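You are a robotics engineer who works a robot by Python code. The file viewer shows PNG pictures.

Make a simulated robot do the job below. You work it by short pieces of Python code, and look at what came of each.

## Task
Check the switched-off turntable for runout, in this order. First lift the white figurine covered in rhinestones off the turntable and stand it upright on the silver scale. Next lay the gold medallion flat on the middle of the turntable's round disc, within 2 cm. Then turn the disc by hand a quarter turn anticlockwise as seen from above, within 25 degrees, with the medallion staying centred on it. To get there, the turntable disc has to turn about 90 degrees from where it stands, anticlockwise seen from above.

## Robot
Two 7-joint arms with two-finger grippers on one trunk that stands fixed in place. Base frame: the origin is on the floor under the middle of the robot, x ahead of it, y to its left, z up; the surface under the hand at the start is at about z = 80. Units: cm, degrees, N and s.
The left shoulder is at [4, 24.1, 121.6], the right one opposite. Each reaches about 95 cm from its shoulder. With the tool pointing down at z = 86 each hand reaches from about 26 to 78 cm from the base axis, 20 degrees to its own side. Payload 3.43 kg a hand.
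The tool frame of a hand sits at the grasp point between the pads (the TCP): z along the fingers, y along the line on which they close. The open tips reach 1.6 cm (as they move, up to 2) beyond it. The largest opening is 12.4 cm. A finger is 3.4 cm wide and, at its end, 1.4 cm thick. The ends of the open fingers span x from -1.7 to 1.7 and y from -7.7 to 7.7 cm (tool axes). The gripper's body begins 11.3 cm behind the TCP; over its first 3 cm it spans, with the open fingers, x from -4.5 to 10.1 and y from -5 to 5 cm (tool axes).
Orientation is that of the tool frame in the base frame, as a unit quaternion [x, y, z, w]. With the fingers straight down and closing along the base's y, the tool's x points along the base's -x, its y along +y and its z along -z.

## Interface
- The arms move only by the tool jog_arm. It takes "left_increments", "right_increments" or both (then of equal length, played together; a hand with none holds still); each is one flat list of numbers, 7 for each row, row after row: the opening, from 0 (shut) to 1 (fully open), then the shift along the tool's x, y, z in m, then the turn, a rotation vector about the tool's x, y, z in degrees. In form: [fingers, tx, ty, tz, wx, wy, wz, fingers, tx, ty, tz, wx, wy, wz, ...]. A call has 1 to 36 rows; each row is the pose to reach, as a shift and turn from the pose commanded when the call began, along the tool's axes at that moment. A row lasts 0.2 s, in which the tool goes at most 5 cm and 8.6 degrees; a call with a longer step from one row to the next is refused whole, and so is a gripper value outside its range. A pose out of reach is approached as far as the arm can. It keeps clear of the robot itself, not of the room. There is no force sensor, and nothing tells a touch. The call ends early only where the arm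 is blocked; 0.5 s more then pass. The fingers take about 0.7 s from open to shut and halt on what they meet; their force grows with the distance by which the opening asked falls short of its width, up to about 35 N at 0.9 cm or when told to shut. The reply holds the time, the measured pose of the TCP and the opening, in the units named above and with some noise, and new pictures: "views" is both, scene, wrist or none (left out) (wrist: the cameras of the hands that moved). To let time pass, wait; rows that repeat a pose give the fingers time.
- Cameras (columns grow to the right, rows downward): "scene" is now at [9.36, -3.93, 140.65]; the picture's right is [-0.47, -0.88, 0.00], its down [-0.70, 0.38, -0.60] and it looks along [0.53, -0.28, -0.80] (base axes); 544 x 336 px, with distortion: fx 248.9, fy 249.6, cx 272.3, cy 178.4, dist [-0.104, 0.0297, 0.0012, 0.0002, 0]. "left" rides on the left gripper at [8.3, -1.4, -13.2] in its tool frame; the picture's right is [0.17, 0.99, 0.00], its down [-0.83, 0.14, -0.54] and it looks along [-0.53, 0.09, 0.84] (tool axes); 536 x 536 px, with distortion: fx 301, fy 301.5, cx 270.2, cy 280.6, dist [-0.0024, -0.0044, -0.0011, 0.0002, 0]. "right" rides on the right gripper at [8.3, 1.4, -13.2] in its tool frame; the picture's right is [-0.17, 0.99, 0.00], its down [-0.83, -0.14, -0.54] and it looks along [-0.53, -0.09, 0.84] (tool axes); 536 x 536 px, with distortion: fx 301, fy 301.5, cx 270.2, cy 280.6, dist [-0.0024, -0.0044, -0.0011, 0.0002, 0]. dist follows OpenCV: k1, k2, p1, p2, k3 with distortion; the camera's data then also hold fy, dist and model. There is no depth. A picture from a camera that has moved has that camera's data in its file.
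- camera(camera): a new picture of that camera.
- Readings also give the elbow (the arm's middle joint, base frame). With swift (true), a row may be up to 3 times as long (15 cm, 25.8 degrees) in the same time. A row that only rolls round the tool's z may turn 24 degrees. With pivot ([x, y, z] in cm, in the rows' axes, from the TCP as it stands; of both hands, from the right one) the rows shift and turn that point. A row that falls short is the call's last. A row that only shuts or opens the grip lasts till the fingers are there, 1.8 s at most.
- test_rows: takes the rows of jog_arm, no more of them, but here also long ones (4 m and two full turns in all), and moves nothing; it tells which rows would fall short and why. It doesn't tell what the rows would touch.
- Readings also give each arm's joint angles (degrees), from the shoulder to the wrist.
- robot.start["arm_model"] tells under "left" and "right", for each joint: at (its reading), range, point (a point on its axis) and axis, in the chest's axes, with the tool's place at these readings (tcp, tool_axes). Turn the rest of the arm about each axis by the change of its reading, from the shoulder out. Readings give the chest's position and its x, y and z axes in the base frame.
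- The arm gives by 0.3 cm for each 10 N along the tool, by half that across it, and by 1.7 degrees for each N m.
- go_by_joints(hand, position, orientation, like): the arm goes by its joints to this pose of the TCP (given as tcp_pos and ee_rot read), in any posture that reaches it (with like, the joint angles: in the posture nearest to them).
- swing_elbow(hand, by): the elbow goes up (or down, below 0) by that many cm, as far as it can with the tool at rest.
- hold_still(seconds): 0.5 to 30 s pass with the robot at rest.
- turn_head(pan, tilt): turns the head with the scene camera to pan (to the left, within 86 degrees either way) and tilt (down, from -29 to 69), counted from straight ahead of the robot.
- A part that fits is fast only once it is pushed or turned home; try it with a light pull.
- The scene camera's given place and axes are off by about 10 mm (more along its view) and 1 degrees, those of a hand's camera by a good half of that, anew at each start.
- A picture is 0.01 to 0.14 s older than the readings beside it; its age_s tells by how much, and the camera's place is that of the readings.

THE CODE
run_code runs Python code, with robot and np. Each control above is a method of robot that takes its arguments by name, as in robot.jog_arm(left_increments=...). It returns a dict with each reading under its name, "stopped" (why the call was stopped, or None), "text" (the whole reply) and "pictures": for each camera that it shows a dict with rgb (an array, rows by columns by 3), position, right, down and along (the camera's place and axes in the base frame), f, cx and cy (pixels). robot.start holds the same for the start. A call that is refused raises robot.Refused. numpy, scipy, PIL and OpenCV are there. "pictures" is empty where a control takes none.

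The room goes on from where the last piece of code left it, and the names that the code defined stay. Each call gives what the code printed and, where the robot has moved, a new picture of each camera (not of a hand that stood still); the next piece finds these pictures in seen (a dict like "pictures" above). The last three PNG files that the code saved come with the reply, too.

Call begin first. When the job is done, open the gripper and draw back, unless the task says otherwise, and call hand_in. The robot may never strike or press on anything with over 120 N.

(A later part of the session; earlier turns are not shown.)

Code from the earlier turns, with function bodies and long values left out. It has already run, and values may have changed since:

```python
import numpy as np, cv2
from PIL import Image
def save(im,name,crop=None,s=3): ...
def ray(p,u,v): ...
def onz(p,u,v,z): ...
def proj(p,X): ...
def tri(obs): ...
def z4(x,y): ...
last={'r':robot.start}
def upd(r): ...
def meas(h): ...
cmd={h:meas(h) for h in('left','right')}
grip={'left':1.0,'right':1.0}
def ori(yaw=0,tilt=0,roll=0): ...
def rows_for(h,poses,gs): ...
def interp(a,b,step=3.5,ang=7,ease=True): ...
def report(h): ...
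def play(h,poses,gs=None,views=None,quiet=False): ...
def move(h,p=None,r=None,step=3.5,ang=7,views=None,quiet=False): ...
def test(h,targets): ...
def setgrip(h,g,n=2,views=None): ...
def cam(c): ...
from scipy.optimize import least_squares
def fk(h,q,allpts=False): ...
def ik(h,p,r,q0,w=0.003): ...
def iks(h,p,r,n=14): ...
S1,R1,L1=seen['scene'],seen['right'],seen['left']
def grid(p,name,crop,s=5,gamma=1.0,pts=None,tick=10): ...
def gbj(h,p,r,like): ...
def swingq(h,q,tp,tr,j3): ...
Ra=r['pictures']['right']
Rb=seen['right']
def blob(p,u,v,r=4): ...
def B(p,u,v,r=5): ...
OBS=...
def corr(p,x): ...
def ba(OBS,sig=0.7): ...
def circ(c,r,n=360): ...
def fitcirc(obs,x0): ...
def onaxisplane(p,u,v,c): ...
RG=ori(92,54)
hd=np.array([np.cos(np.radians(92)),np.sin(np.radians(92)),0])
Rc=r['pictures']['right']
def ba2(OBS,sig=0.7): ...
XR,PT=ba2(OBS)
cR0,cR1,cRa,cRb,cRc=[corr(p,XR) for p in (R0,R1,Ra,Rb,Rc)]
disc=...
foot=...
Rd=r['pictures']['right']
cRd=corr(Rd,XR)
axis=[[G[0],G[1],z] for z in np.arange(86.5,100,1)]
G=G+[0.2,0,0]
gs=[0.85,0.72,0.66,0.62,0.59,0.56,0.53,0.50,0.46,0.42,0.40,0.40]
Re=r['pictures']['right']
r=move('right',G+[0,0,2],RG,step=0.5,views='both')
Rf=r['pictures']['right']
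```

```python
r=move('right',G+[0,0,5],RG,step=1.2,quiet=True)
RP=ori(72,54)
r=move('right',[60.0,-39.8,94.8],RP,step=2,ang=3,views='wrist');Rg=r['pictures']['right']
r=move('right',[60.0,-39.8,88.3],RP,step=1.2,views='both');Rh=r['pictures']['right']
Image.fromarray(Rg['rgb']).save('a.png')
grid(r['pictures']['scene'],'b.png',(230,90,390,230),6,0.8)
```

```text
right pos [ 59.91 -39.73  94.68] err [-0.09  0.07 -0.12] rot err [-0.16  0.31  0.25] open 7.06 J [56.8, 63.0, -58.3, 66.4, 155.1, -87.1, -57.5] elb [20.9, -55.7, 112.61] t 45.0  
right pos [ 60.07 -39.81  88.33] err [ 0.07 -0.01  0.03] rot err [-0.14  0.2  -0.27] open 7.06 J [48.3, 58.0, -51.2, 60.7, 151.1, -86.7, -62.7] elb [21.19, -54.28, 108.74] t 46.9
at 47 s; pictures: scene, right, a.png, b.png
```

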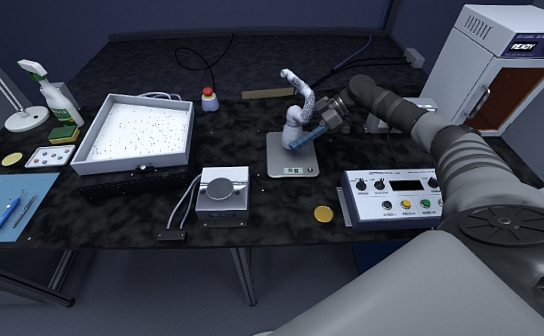

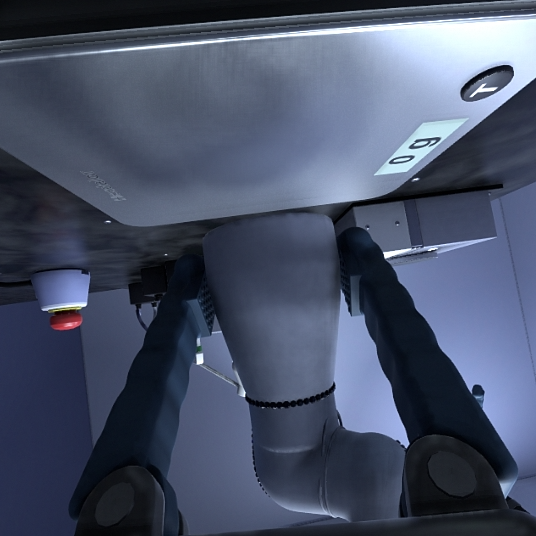

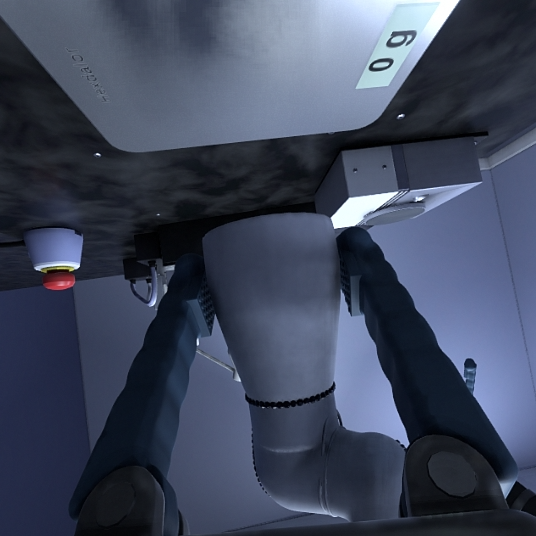

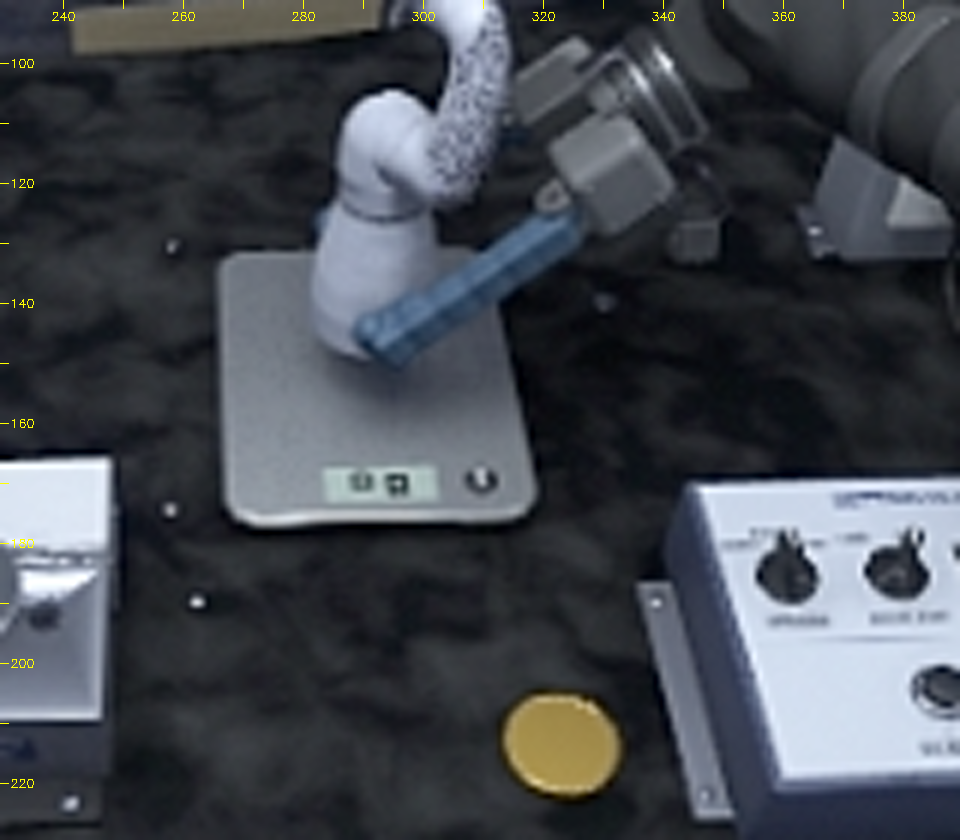

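```python
cRg,cRh=corr(Rg,XR),corr(Rh,XR)
print(tri([(cRg,356,89),(cRh,374.5,175),(cR0,421.4,120.8),(cRb,102.8,49.8)]),tri([(cRg,356,89),(cRh,374.5,175)]),tri([(cRg,388,86),(cRh,407,171)]))
ims=[]
for z in (86.2,85.6,85.3):
    r=move('right',[60.0,-39.8,z],RP,step=0.5,views='wrist');ims.append(r['pictures']['right']['rgb'][120:300,180:536])
Image.fromarray(cv2.resize(np.concatenate(ims,0),None,fx=2,fy=2,interpolation=cv2.INTER_CUBIC)).save('a.png')
```

```text
(array([ 54.25, -33.18,  81.48]), [1.0, 0.7, 0.4, 0.6]) (array([ 54.26, -32.81,  81.32]), [0.4, 0.4]) (array([ 52.15, -31.72,  81.3 ]), [0.3, 0.3])
right pos [ 60.03 -39.86  86.19] err [ 0.03 -0.06 -0.01] rot err [-0.14  0.2  -0.27] open 7.06 J [45.4, 55.6, -47.3, 58.1, 148.8, -87.8, -64.0] elb [21.44, -53.3, 107.48] t 48.6  
right pos [ 60.05 -39.66  85.65] err [0.05 0.14 0.05] rot err [-0.07  0.19 -0.08] open 7.06 J [45.1, 55.0, -47.2, 57.4, 148.6, -87.7, -64.6] elb [21.52, -52.88, 106.73] t 49.7  
right pos [ 60.2  -39.7   85.41] err [0.2  0.1  0.11] rot err [-0.07  0.19 -0.08] open 7.06 J [45.0, 54.7, -47.2, 57.0, 148.5, -87.7, -65.0] elb [21.87, -52.67, 106.77] t 50.3
at 50 s; pictures: scene, right, a.png
```

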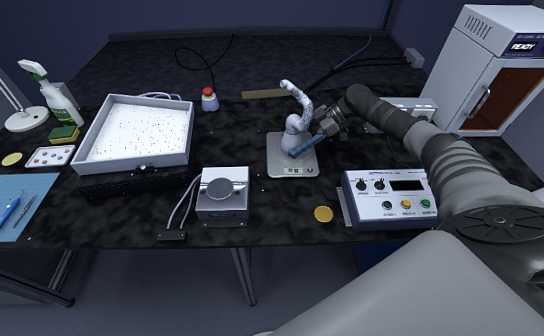

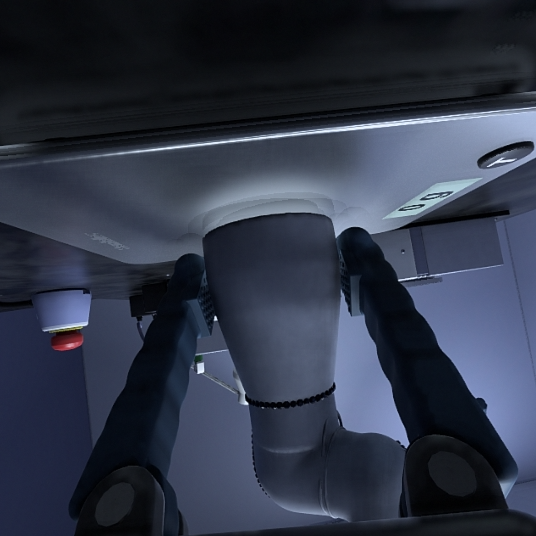

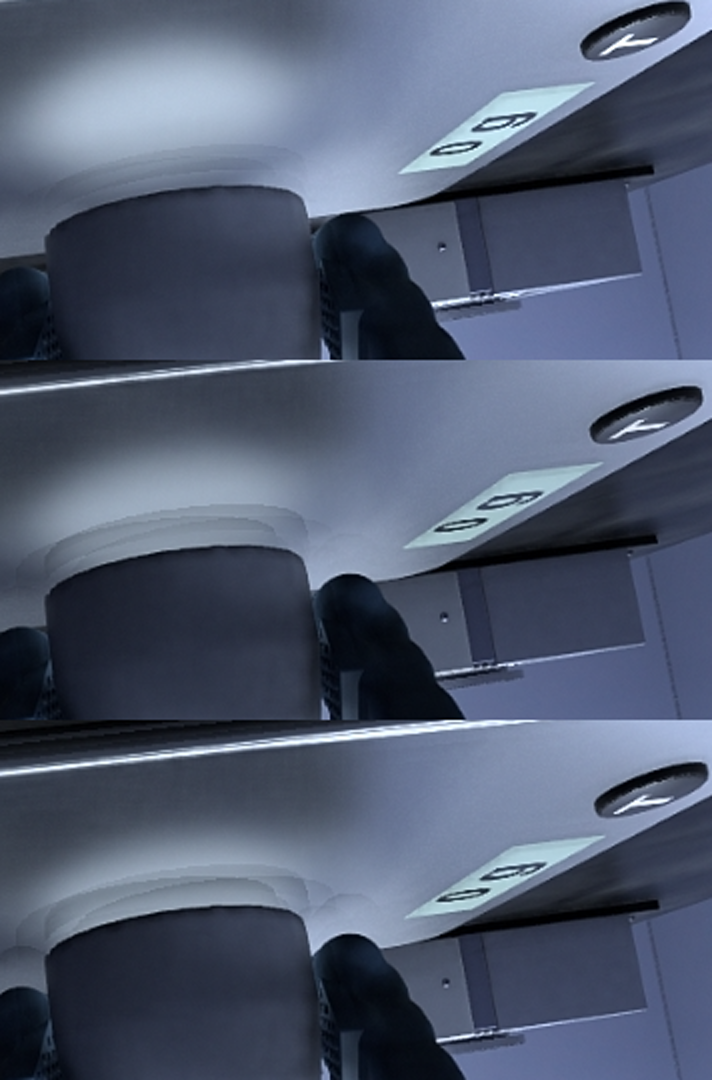

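```python
ims=[]
for z in (84.95,84.7):
    r=move('right',[60.0,-39.8,z],RP,step=0.5);r=upd(robot.hold_still(seconds=0.6));ims.append(cam('right')['rgb'][120:300,180:536])
Image.fromarray(cv2.resize(np.concatenate(ims,0),None,fx=2.5,fy=2.5,interpolation=cv2.INTER_CUBIC)).save('a.png')
```

```text
right pos [ 60.02 -39.58  84.91] err [ 0.02  0.22 -0.04] rot err [-0.07  0.19 -0.08] open 7.06 J [44.6, 54.5, -47.1, 56.8, 148.3, -87.4, -65.4] elb [21.6, -52.88, 106.45] t 51.0  
right pos [ 60.08 -39.82  84.77] err [ 0.08 -0.02  0.07] rot err [-0.03  0.22 -0.17] open 7.06 J [44.5, 54.4, -47.0, 56.4, 148.4, -87.5, -65.7] elb [21.74, -52.65, 106.67] t 52.1
at 53 s; pictures: scene, right, a.png
```

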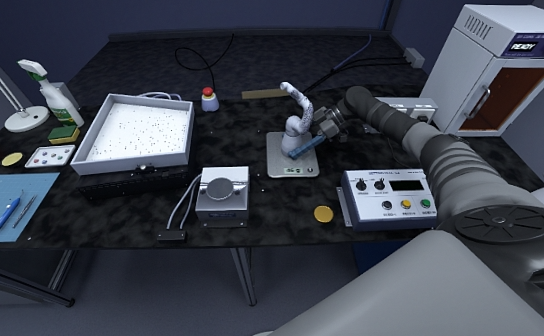

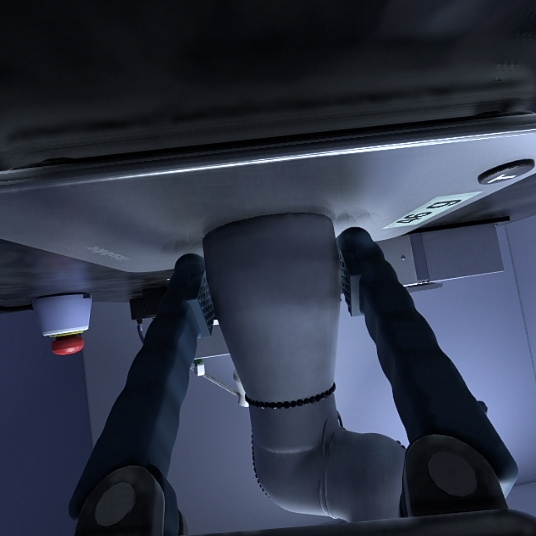

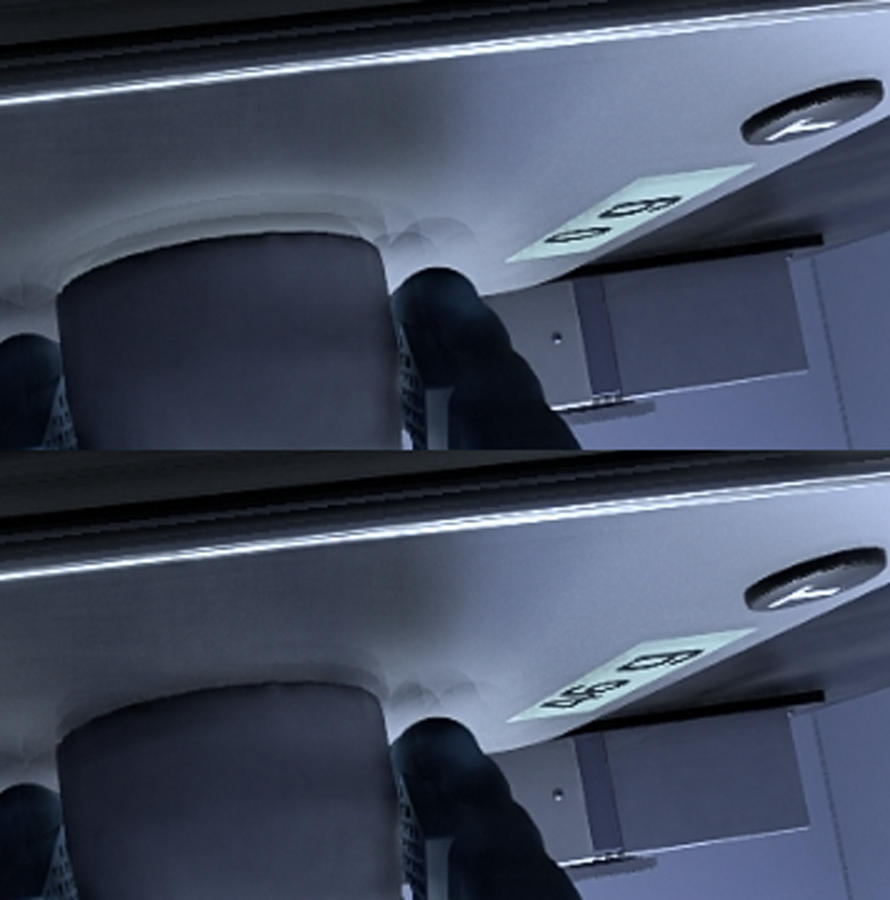

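```python
r=move('right',[60.0,-39.8,84.6],RP,step=0.5)
gs=[0.48,0.52,0.55,0.58,0.61,0.64,0.68,0.74,0.85,1,1,1]
r=play('right',[cmd['right']]*len(gs),gs,views='both')
```

```text
right pos [ 60.11 -39.8   84.74] err [0.11 0.   0.14] rot err [-0.01  0.1  -0.11] open 7.06 J [44.5, 54.3, -47.0, 56.3, 148.3, -87.5, -65.7] elb [21.8, -52.39, 106.59] t 53.3  
right pos [ 59.92 -39.77  84.65] err [-0.08  0.03  0.05] rot err [-0.12 -0.1  -0.23] open 12.41 J [44.4, 54.2, -46.9, 56.3, 148.2, -87.3, -66.0] elb [21.78, -52.56, 106.41] t 56.4
at 56 s; pictures: scene, right
```

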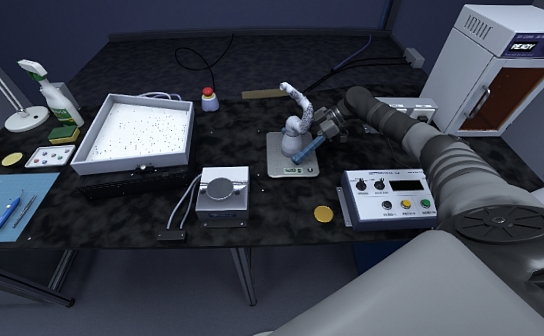

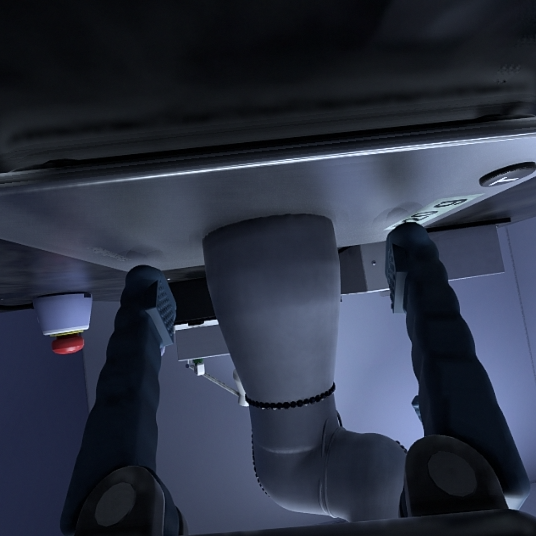

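```python
p0=cmd['right'][0];back=-RP.apply([0,0,1])
test('right',[(p0+back*13,RP),(np.array([46,-54,102.]),ori(55,35))])
r=move('right',p0+back*13,RP,step=1.5,views='both')
```

```text
every row is in reach
right pos [ 56.72 -49.94  92.25] err [-0.03 -0.14  0.01] rot err [-0.12 -0.1  -0.23] open 12.41 J [45.3, 59.1, -33.2, 49.6, 152.8, -109.8, -57.3] elb [20.26, -54.75, 109.2] t 59.0
at 59 s; pictures: scene, right
```

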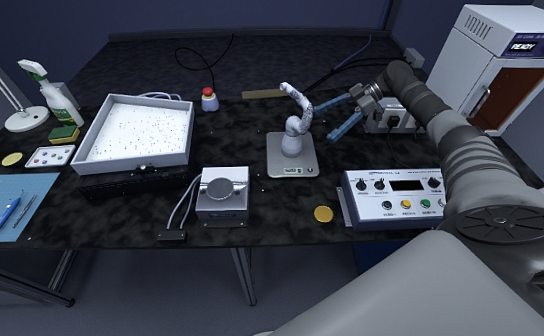

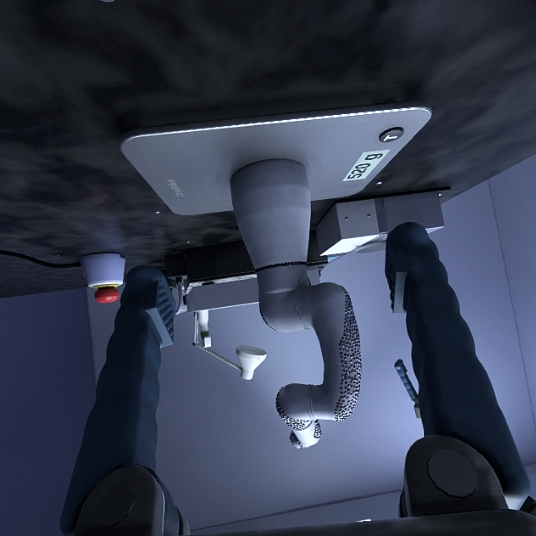

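```python
q=np.array(last['r']['right_joint angles'])
for p,yaw in [([40,-45,104],30),([34.3,-34.8,82],62),([34.3,-34.8,82],-28),([34.3,-34.8,82],-118),([52.7,-11.2,88],62),([52.7,-11.2,88],-28),([52.7,-11.2,88],-118)]:
    qq,e=ik('right',np.array(p,float),ori(yaw,0),np.array([50,65,-60,100,130,-70,-30.]));print(p,yaw,qq.round(0),round(e,2),fk('right',qq,True)[2][3].round(0))
print('flange',[onz(cR1,u,v,80) for u,v in [(262,31),(372,24)]])
Sc=seen['scene']
print('ctrl back-left top',tri([(cR0,287,99),(Sc,344.5,170.5)]),'knob',tri([(cR0,249,33),(Sc,360.5,184)]))
test('right',[(np.array([48,-52,102.]),ori(55,35)),(np.array([38,-40,103.]),ori(10,0)),(np.array([36,-35,98.]),ori(-28,0))])
```

```text
[40, -45, 104] 30 [  75.   83.  -62.  117.  140. -128.   49.] 0.01 [ 11. -60. 121.]
[34.3, -34.8, 82] 62 [ 45.  77. -70. 130.  95. -94.  20.] 0.0 [ 13. -59. 114.]
[34.3, -34.8, 82] -28 [ 46.  77. -71. 130.  95. -93. 110.] 0.01 [ 13. -59. 115.]
[34.3, -34.8, 82] -118 [  43.   77.  -67.  130.   96.  -94. -160.] 0.0 [ 13. -59. 114.]
[52.7, -11.2, 88] 62 [  80.   31.  -91.   97.  113. -103.   36.] 0.0 [ 37. -40. 116.]
[52.7, -11.2, 88] -28 [  88.   30. -102.   97.  115.  -92.  123.] 0.01 [ 37. -40. 120.]
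[52.7, -11.2, 88] -118 [  66.   29.  -72.   97.  112. -122. -137.] 0.0 [ 35. -39. 109.]
flange [array([ 40.48, -44.48,  80.  ]), array([ 27.97, -38.23,  80.  ])]
ctrl back-left top (array([ 41.94, -46.32,  86.75]), [6.5, 2.6]) knob (array([ 34.99, -46.19,  88.18]), [8.9, 3.3])
every row is in reach
at 59 s; pictures: scene
```

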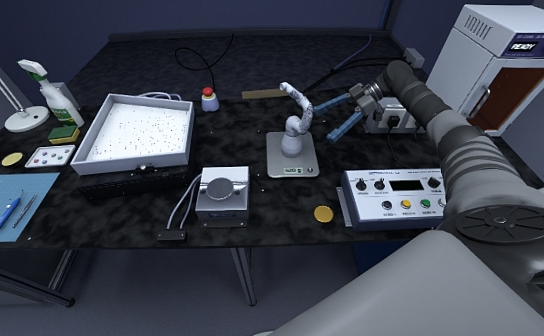

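```python
RM=ori(62,0)
test('right',[(np.array([47,-53,102.]),ori(62,35)),(np.array([36,-38,100.]),RM),(np.array([34.3,-34.8,92.]),RM),(np.array([34.3,-34.8,82.]),RM)])
r=move('right',[47,-53,102.],ori(62,35),step=2.5,quiet=True)
r=move('right',[36,-38,100.],RM,step=2.5,ang=5,views='wrist');Ri=r['pictures']['right']
r=move('right',[34.3,-34.8,90.],RM,step=2,views='both');Rj=r['pictures']['right']
Image.fromarray(Ri['rgb']).save('a.png')
```

```text
every row is in reach
right pos [ 36.01 -37.89  99.86] err [ 0.01  0.11 -0.14] rot err [0.04 0.16 0.01] open 12.41 J [40.7, 78.4, -30.9, 130.5, 137.4, -130.3, 32.6] elb [11.91, -59.92, 116.43] t 63.7  
right pos [ 34.4  -34.75  90.05] err [0.1  0.05 0.05] rot err [ 0.16 -0.04  0.01] open 12.41 J [25.8, 74.5, -33.2, 134.5, 114.7, -116.9, 28.8] elb [11.39, -58.96, 112.5] t 65.9
at 66 s; pictures: scene, right, a.png
```

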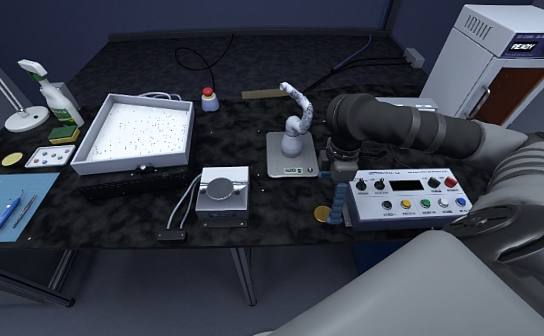

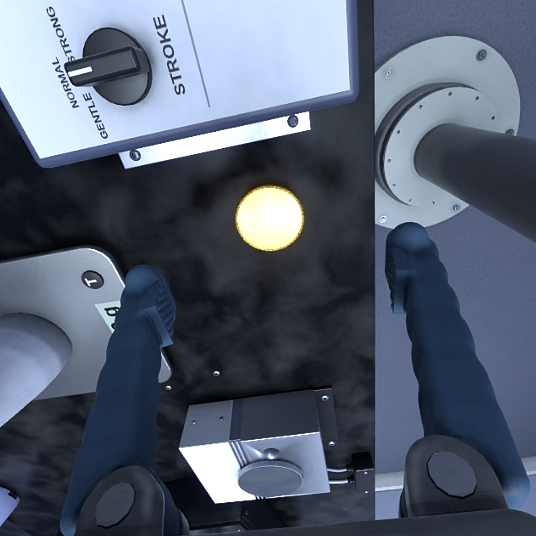

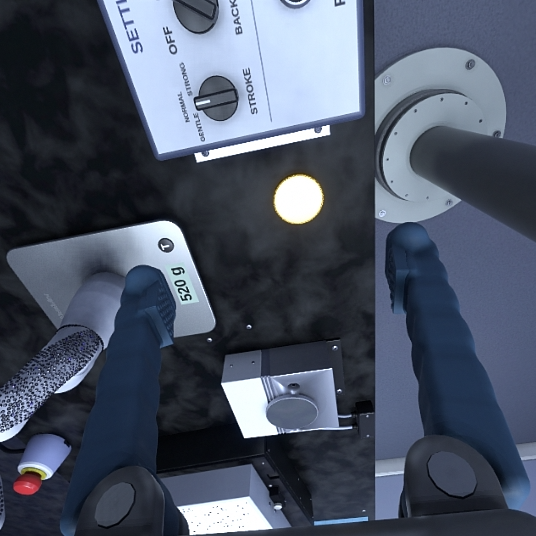

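```python
def goldpts(p,c,r=60,n=30):
    im=p['rgb'].astype(int);m=((im[...,0]>120)&(im[...,0]-im[...,2]>25)|(im.min(2)>235)).astype(np.uint8)
    mm=np.zeros_like(m);cv2.circle(mm,(int(c[0]),int(c[1])),r,1,-1);m=cv2.morphologyEx(m*mm,cv2.MORPH_CLOSE,np.ones((3,3),np.uint8))
    cs,_=cv2.findContours(m,cv2.RETR_EXTERNAL,cv2.CHAIN_APPROX_NONE);cn=max(cs,key=cv2.contourArea)[:,0].astype(float)
    cc=cn.mean(0);cn=cn+0.5*(cn-cc)/np.linalg.norm(cn-cc,axis=1)[:,None]
    return [tuple(x) for x in cn[::max(1,len(cn)//n)]]
OBS['A']+=[B(Ri,248.5,326.5,4),B(Rj,216,373,5)];OBS['B']+=[B(Ri,209.5,339.5,4),B(Rj,168,387,4)]
grid(Rj,'a.png',(220,170,320,270),8,1.5)
grid(Rj,'b.png',(160,360,380,520),5,0.8)
cRi,cRj=corr(Ri,XR),corr(Rj,XR)
for k in 'AB':print(k,[ (proj(corr(p,XR),PT[k])[0]-[u,v]) for p,u,v in OBS[k]])
med=fitcirc([(cRi,goldpts(Ri,(298,199),32)),(cRj,goldpts(Rj,(270,218),42)),(cR1,goldpts(R1,(335,80),30))],[34.3,-34.8,80.2,2.8])
```

```text
A [array([-0.36, -0.51]), array([0.51, 0.36]), array([-0.61,  0.07]), array([0.21, 2.27]), array([-0.15,  1.37])]
B [array([-0.35, -0.19]), array([0.37, 0.28]), array([1.42, 0.41]), array([-1.25, -0.26]), array([0.12, 2.2 ]), array([-0.06,  1.19])]
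[ 34.38 -34.82  80.04   2.79] rms 0.5812972415776257
at 66 s; pictures: a.png, b.png
```

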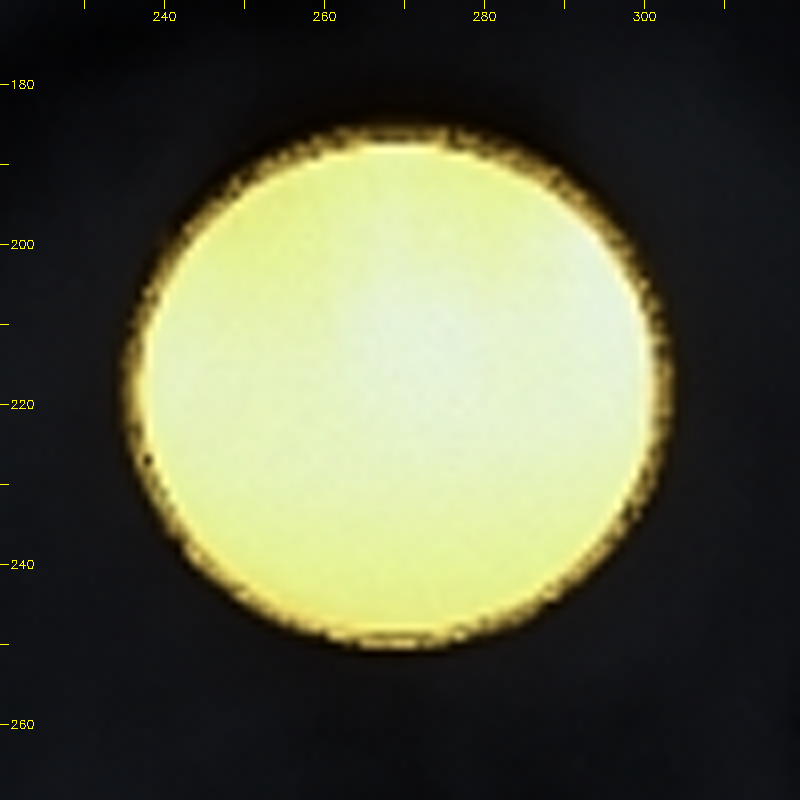

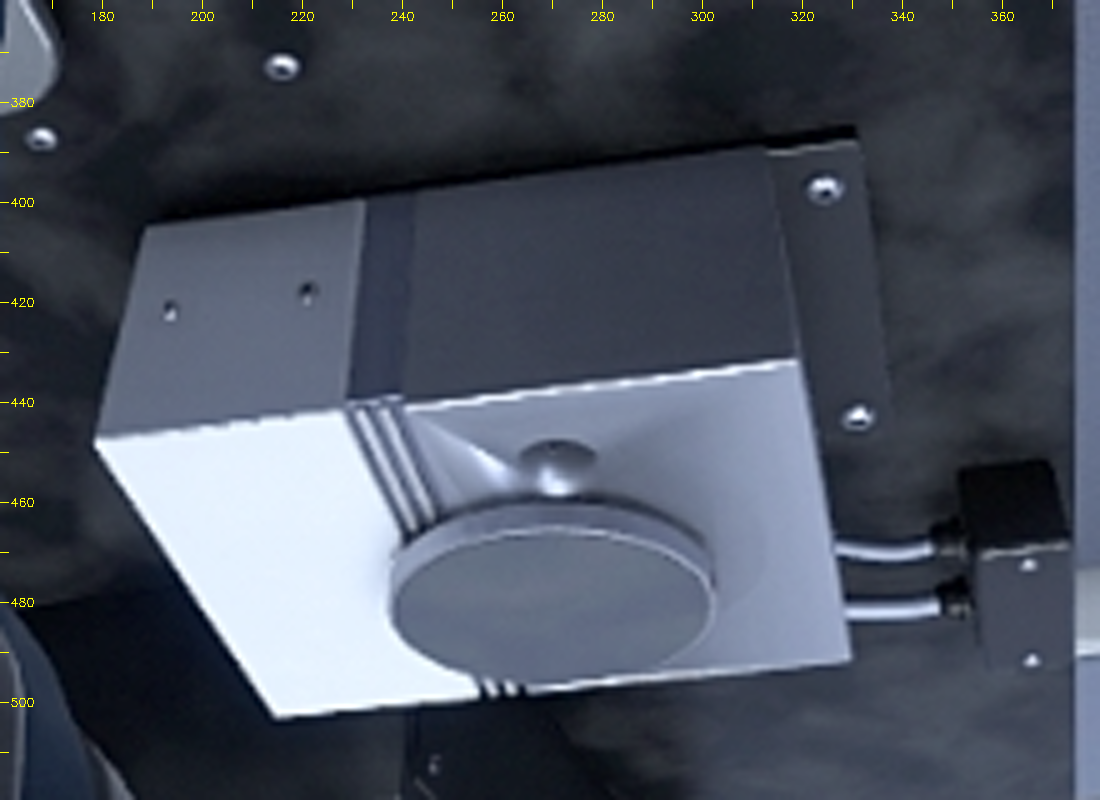

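```python
OBS['FR'].append((Rj,319.3,431.3));OBS['BR'].append((Rj,178.3,447.7));OBS['BL'].append((Rj,214.3,503.3));OBS['k1'].append((Rj,365.3,472.3));OBS['k2'].append((Rj,366,491.5))
OBS['A']+=[B(Rg,401,116,5)];OBS['C']+=[B(Rg,97.5,155,4)]
OBS['f1']=[B(Rj,324.5,397,5),B(R1,334,224.7,3),B(Rb,357,153,4)]
XR,PT=ba2(OBS)
cR1,cRi,cRj,cRf,cRb,cRa=[corr(p,XR) for p in (R1,Ri,Rj,Rf,Rb,Ra)]
med=fitcirc([(cRi,goldpts(Ri,(298,199),32)),(cRj,goldpts(Rj,(270,218),42)),(cR1,goldpts(R1,(335,80),30))],[34.3,-34.8,80.2,2.8])
print('box bottom',tri([(cRj,188.5,404.7),(corr(Rc,XR),120.5,52)]))
setgrip('right',0.6,3)
r=move('right',[med[0],med[1],83.2],RM,step=1.5,views='both');Rk=r['pictures']['right']
grid(corr(Rk,XR),'a.png',(140,160,400,360),4,0.8,pts=proj(corr(Rk,XR),circ(med[:3],med[3],40)))
```

```text
rms 0.6000977509636001 x [-0.21 -0.29 -0.58  0.12  0.34  0.52  1.21  5.65 -1.69] sd [0.03 0.11 0.04 0.09 0.09 0.05 0.02 0.05 0.16] padres [ 0.18  0.03  0.07  0.9   0.45 -0.15 -0.07 -1.01]
A [ 50.94 -23.66  79.74]
B [ 57.19 -25.43  79.76]
C [ 76.8  -35.71  79.83]
FR [ 43.38 -14.86  85.56]
BR [ 56.98 -22.07  85.67]
BL [63.28 -9.78 85.69]
s1 [ 55.96 -21.58  82.77]
s2 [ 53.05 -20.02  82.71]
k1 [46.39  2.7  82.35]
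k2 [49.21  8.29 82.3 ]
f1 [ 42.88 -13.08  80.67]
[ 34.39 -34.79  80.23   2.78] rms 0.5598292934897692
box bottom (array([ 57.01, -22.03,  80.4 ]), [0.3, 1.0])
right pos [ 34.4  -34.76  90.01] err [0.1  0.04 0.01] rot err [ 0.16 -0.04  0.01] open 7.41 J [25.7, 74.5, -33.1, 134.5, 114.7, -116.8, 28.7] elb [11.39, -58.96, 112.5] t 67.0  
right pos [ 34.43 -34.74  83.23] err [0.04 0.05 0.03] rot err [0.1  0.06 0.01] open 7.41 J [15.7, 70.0, -33.2, 130.4, 100.7, -110.3, 22.5] elb [10.59, -57.99, 108.53] t 68.8
at 69 s; pictures: scene, right, a.png
```

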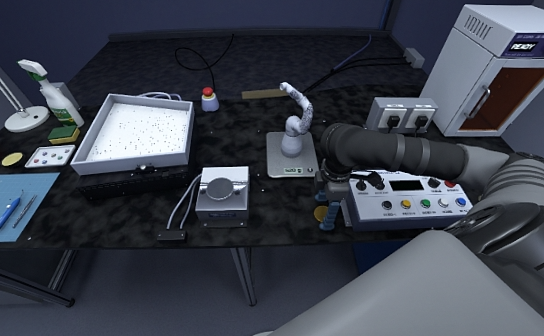

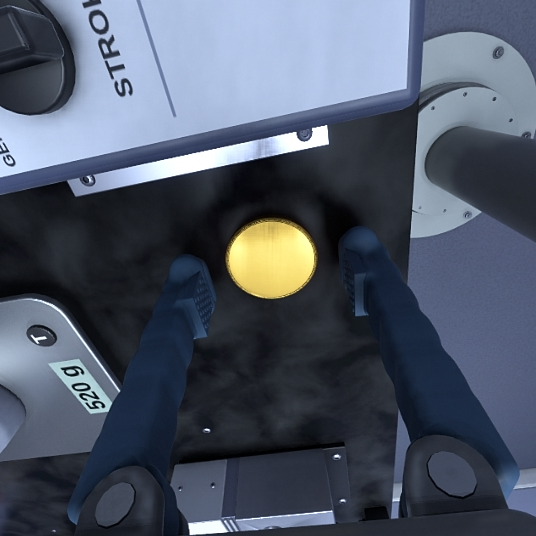

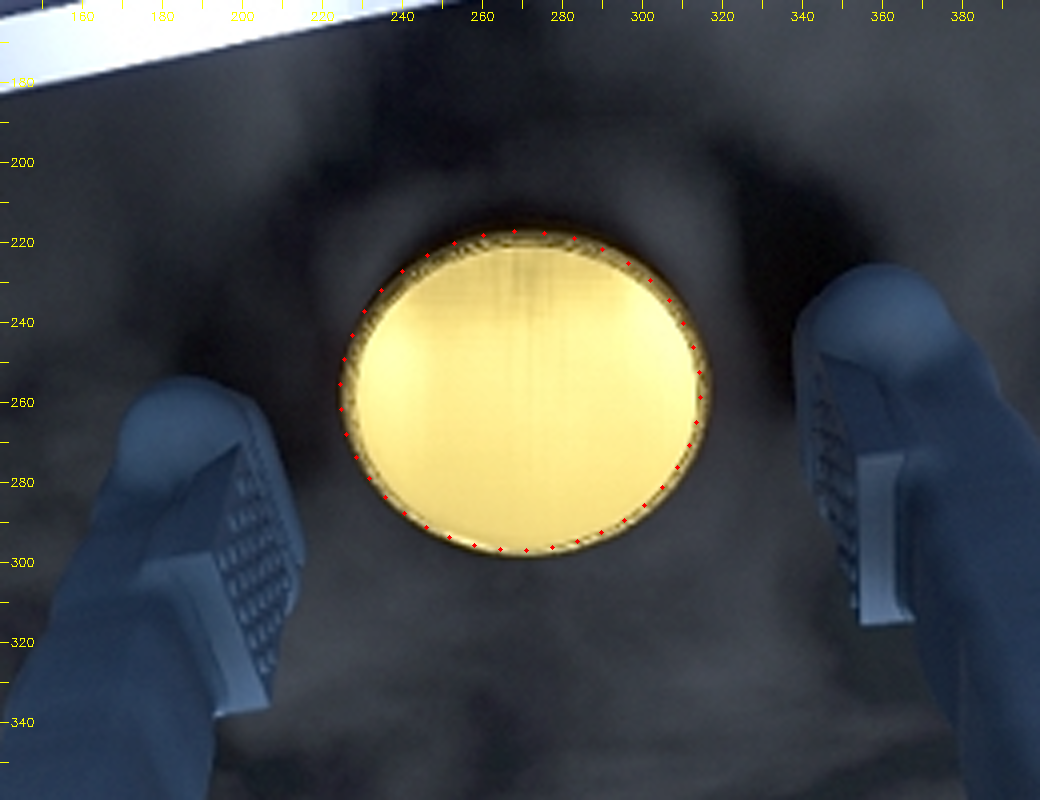

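```python
def avgpos(h,n=5):
    ps=[]
    for i in range(n):
        r=upd(robot.jog_arm(**{h+'_increments':[grip[h],0,0,0,0,0,0]}));ps.append(r[h+'_tcp_pos'])
    return np.mean(ps,0)
def probe(h,xy,zs,thr=0.13):
    for z in zs:
        move(h,[xy[0],xy[1],z],step=0.6,quiet=True);e=avgpos(h,4)-cmd[h][0];print(round(z,2),e)
        if e[2]>thr: return z
setgrip('right',0.55,2)
zt=probe('right',med[:2],[82.2,81.9,81.75,81.6,81.45,81.3,81.15])
```

```text
right pos [ 34.42 -34.73  83.24] err [0.03 0.06 0.04] rot err [0.1  0.06 0.01] open 6.83 J [15.7, 70.0, -33.2, 130.4, 100.6, -110.3, 22.5] elb [10.71, -57.95, 108.8] t 69.8  
82.2 [0.06 0.04 0.25]
at 72 s; pictures: scene, right
```

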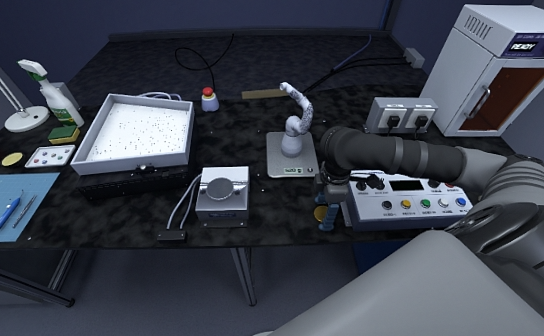

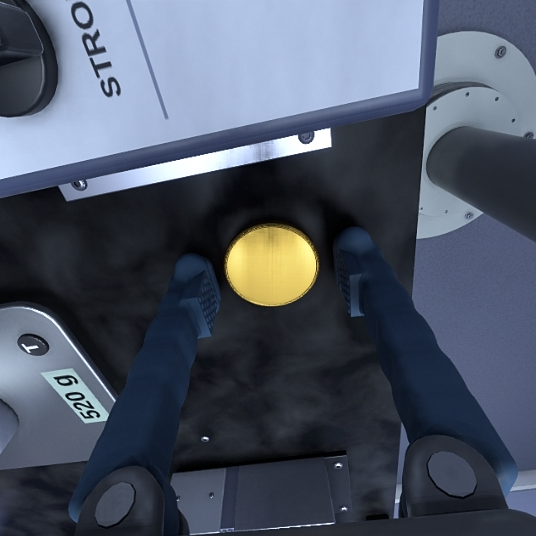

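```python
for z in (82.8,82.5,82.3,82.1,81.95):
    move('right',[med[0],med[1],z],step=0.6,quiet=True);a=avgpos('right',4);print(z,a,a-cmd['right'][0],last['r']['right_joint angles'],last['r']['right_opening'])
```

```text
82.8 [ 34.44 -34.59  82.85] [0.05 0.19 0.05] [15.7, 69.6, -33.5, 130.2, 100.1, -110.1, 22.4] 6.83
82.5 [ 34.36 -34.71  82.37] [-0.03  0.08 -0.13] [15.4, 69.4, -33.6, 129.9, 99.5, -109.8, 22.1] 6.83
82.3 [ 34.43 -34.67  82.3 ] [0.04 0.12 0.  ] [15.2, 69.3, -33.6, 129.7, 99.1, -109.5, 21.8] 6.83
82.1 [ 34.51 -34.5   82.04] [ 0.12  0.28 -0.06] [15.0, 69.1, -33.7, 129.6, 98.7, -109.3, 21.6] 6.83
81.95 [ 34.44 -34.82  82.02] [ 0.05 -0.03  0.07] [14.6, 69.2, -33.6, 129.5, 98.3, -108.9, 21.3] 6.83
at 81 s; pictures: scene, right
```

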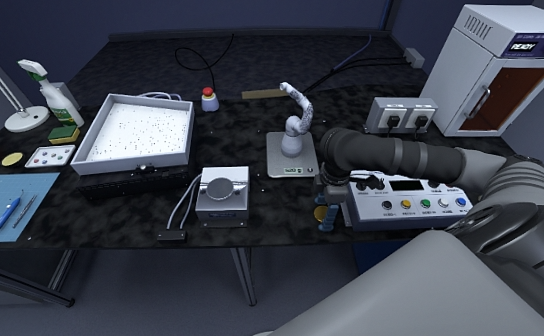

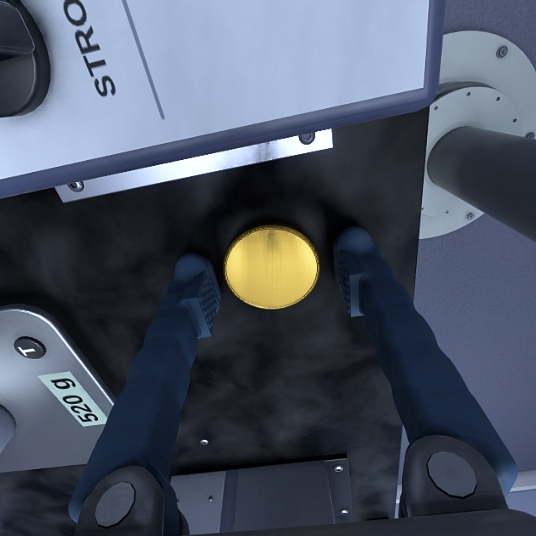

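```python
for z in (81.75,81.6,81.45,81.3,81.15):
    move('right',[med[0],med[1],z],step=0.6,quiet=True);a=avgpos('right',3);e=a-cmd['right'][0];print(z,a,e,last['r']['right_opening'])
    if e[2]>0.28:break
```

```text
81.75 [ 34.44 -34.82  82.02] [ 0.05 -0.03  0.27] 6.83
81.6 [ 34.44 -34.82  82.02] [ 0.05 -0.03  0.42] 6.83
at 83 s; pictures: scene
```

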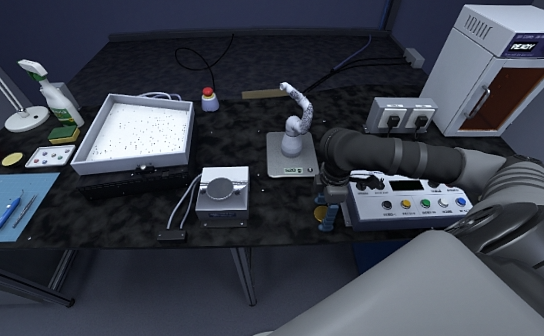

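```python
move('right',[med[0],med[1],82.08],step=0.6)
gs=[0.52,0.49,0.46,0.43,0.40,0.37,0.35,0.35]
r=play('right',[cmd['right']]*len(gs),gs,views='wrist');Rl=r['pictures']['right'];zg=meas('right')[0][2]
r=move('right',[med[0],med[1],85],step=0.6,views='both');Rm=r['pictures']['right']
Image.fromarray(cv2.resize(np.concatenate([Rl['rgb'][190:360,150:400],Rm['rgb'][190:360,150:400]],0),None,fx=3,fy=3,interpolation=cv2.INTER_CUBIC)).save('a.png')
```

```text
right pos [ 34.43 -34.83  82.07] err [ 0.04 -0.04 -0.01] rot err [-0.    0.   -0.15] open 6.83 J [14.8, 69.3, -33.8, 129.6, 98.5, -109.0, 21.5] elb [10.13, -57.85, 108.17] t 83.9  
right pos [ 34.41 -34.63  82.09] err [0.02 0.16 0.01] rot err [-0.1  -0.06 -0.15] open 5.44 J [14.9, 69.4, -33.8, 129.7, 98.6, -109.1, 21.6] elb [10.4, -57.66, 108.54] t 86.0  
right pos [ 34.44 -34.84  85.12] err [ 0.05 -0.05  0.12] rot err [-0.1  -0.06 -0.15] open 5.44 J [18.6, 71.6, -33.7, 131.8, 104.0, -111.5, 24.2] elb [10.65, -58.24, 110.07] t 87.8
at 88 s; pictures: scene, right, a.png
```

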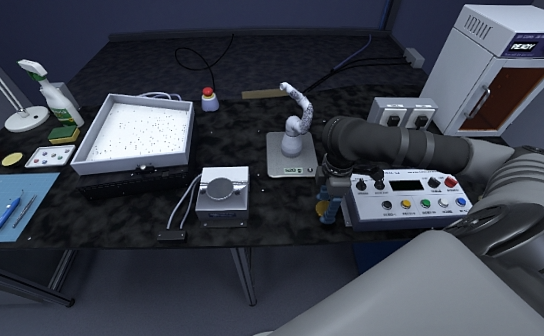

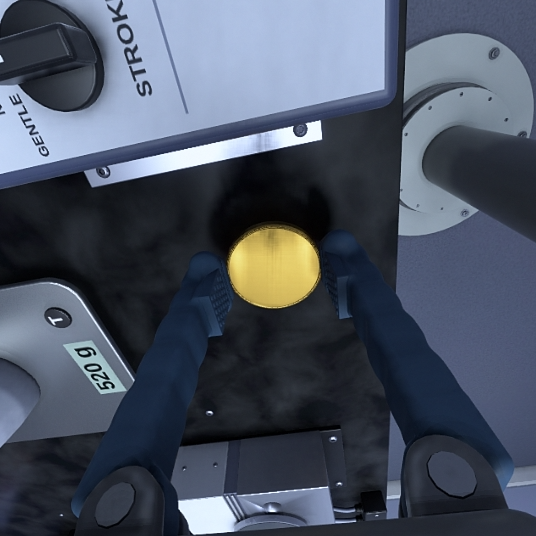

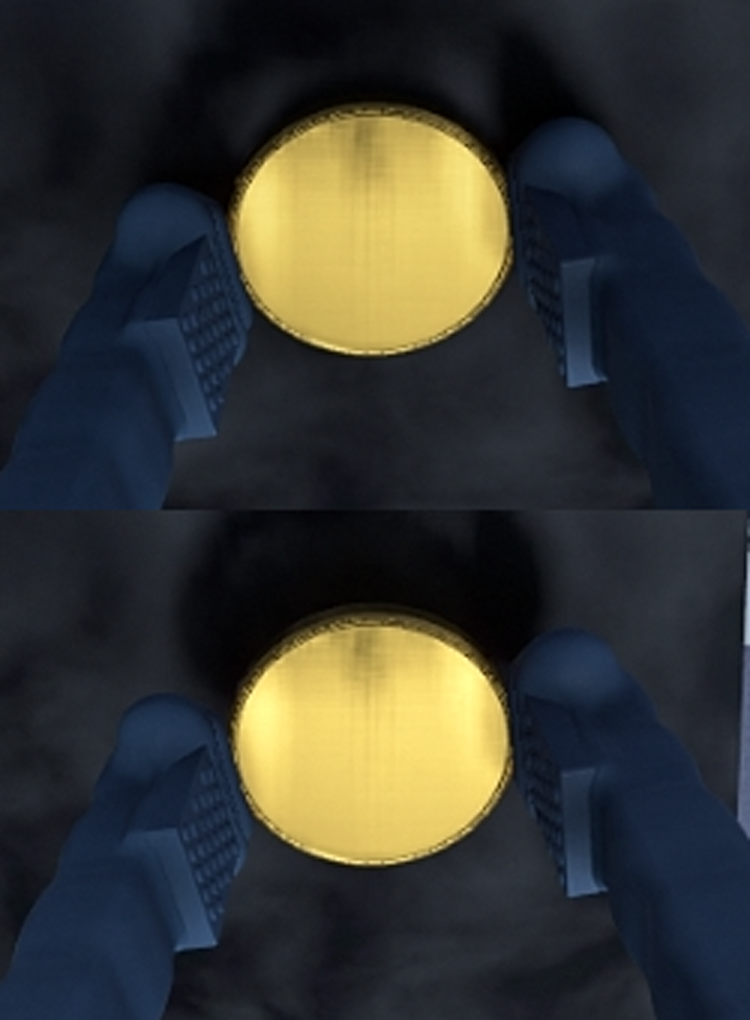

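```python
test('right',[(np.array([35,-33,96.]),RM),(np.array([48.5,-19,96.]),RM),(np.array([52.7,-11.2,93.]),RM),(np.array([52.7,-11.2,88.]),RM)])
r=move('right',[35,-33,96.],RM,step=2,quiet=True)
r=move('right',[48.5,-19,95.],RM,step=2,views='wrist');Rn=r['pictures']['right']
r=move('right',[52.7,-11.2,95.],RM,step=1.5,views='both');Ro=r['pictures']['right']
for p,n in ((Rn,'a.png'),(Ro,'b.png')):
    c=corr(p,XR);uv=proj(c,disc[:3])[0].astype(int)
    grid(c,n,(uv[0]-80,uv[1]-70,uv[0]+80,uv[1]+70),6,0.9,pts=proj(c,circ(disc[:3],disc[3],24)))
```

```text
every row is in reach
right pos [ 48.57 -19.    94.97] err [ 0.07  0.   -0.03] rot err [0.1  0.06 0.01] open 5.44 J [63.3, 40.4, -58.9, 110.8, 128.6, -139.4, 54.0] elb [31.15, -45.8, 109.78] t 92.7  
right pos [ 52.61 -11.28  95.01] err [-0.09 -0.08  0.01] rot err [0.   0.   0.01] open 5.44 J [67.3, 27.2, -62.4, 98.5, 125.2, -139.4, 55.0] elb [35.44, -38.64, 109.75] t 94.6
at 95 s; pictures: scene, right, a.png, b.png
```

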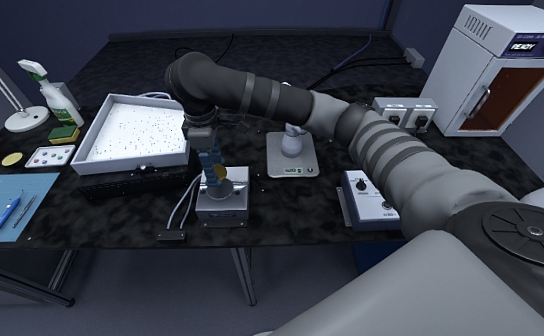

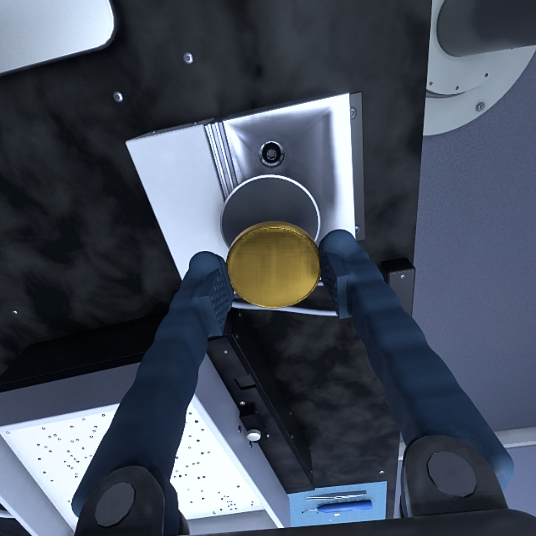

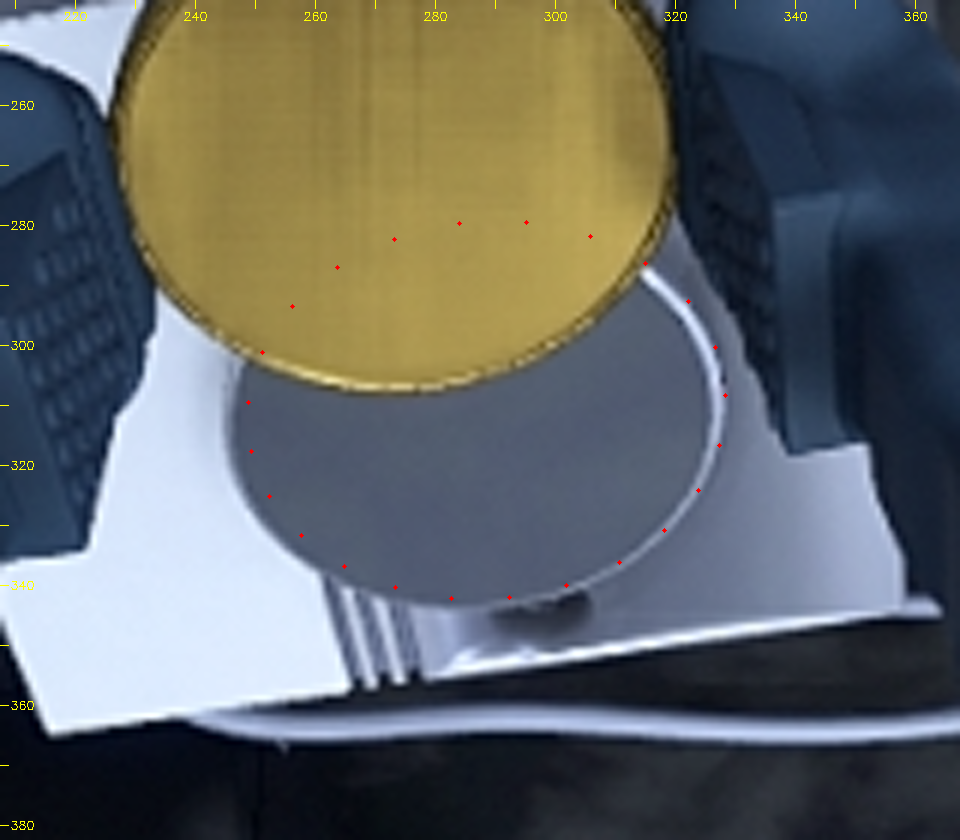

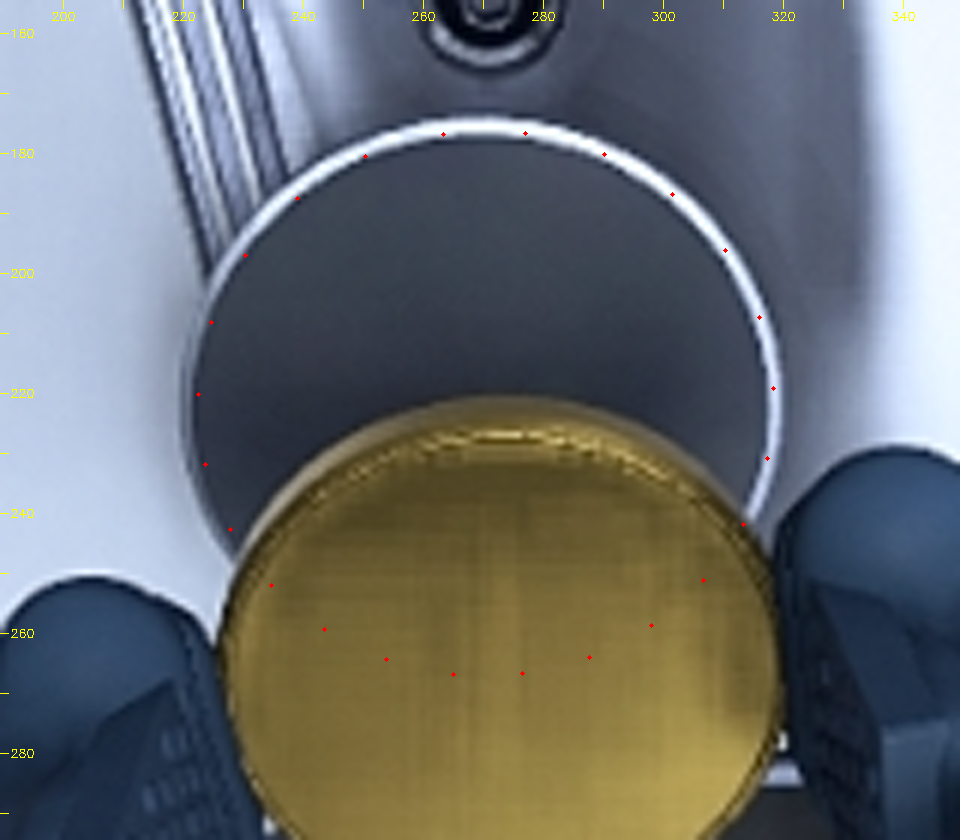

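```python
cRn,cRo=corr(Rn,XR),corr(Ro,XR)
disc2=fitcirc([(cRo,[(221.8,222),(225.5,205),(240,188),(255,180),(270,177.5),(290,181.5),(305,191.5),(314,205),(317.3,222),(313.5,240),(224,237)]),
 (cRn,[(246.5,313),(250,324),(258,333),(270,340),(285,343),(300,340),(315,332),(323,322),(326,310),(322,296),(315,289)]),
 (cRj,[(237.8,481),(250,469.5),(270,465.3),(290,469.5),(301.5,480),(292,494),(250,494)])],disc)
p,q=meas('right')
pts=[(226.5,266),(231,248),(245,234),(260,227.5),(275,225.5),(292,229),(308,239),(317,253),(319.5,266)]+[(316,284),(300,300),(275,308),(250,302),(233,287)]
m2=fitcirc([(cRo,pts),(cRo,pts)],[52.7,-11.2,93.3,2.78])
X=np.array([onz(cRo,u,v,p[2]-1.85) for u,v in pts]);
s=least_squares(lambda x:np.hypot(X[:,0]-x[0],X[:,1]-x[1])-x[2],[52.7,-11.2,2.8]);print(s.x,s.x[:2]-p[:2])
```

```text
[ 52.76 -11.31  86.61   3.67] rms 0.7848770773026769
[ 49.82 -15.08 101.35   1.29] rms 0.43800261835436327
[ 52.65 -11.15   2.77] [0.04 0.13]
at 95 s; pictures: none, as the robot has not moved
```

```python
C=np.array([52.73,-11.28]);xy=C-[0.04,0.1]
move('right',[xy[0],xy[1],89.8],RM,step=1.2)
for z in (89.3,89.1,88.95,88.8,88.65,88.5,88.35):
    move('right',[xy[0],xy[1],z],step=0.6,quiet=True);a=avgpos('right',2);e=a-cmd['right'][0];print(z,a,e,last['r']['right_opening'])
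    if e[2]>0.27:break
Rp=cam('right');grid(Rp,'a.png',(170,180,380,350),5,0.9)
```

```text
right pos [ 52.68 -11.31  89.74] err [-0.01  0.07 -0.06] rot err [ 0.   -0.    0.01] open 5.44 J [59.2, 25.9, -59.2, 97.5, 115.9, -137.8, 50.3] elb [34.15, -37.83, 105.38] t 96.5  
89.3 [ 52.69 -11.3   89.27] [-0.    0.07 -0.03] 5.44
89.1 [ 52.62 -11.43  89.11] [-0.06 -0.05  0.01] 5.44
88.95 [ 52.72 -11.47  88.83] [ 0.03 -0.09 -0.12] 5.44
88.8 [ 52.73 -11.48  88.82] [ 0.04 -0.1   0.02] 5.44
88.65 [ 52.73 -11.47  88.82] [ 0.04 -0.09  0.17] 5.44
88.5 [ 52.73 -11.46  88.82] [ 0.04 -0.08  0.32] 5.44
at 103 s; pictures: scene, right, a.png
```

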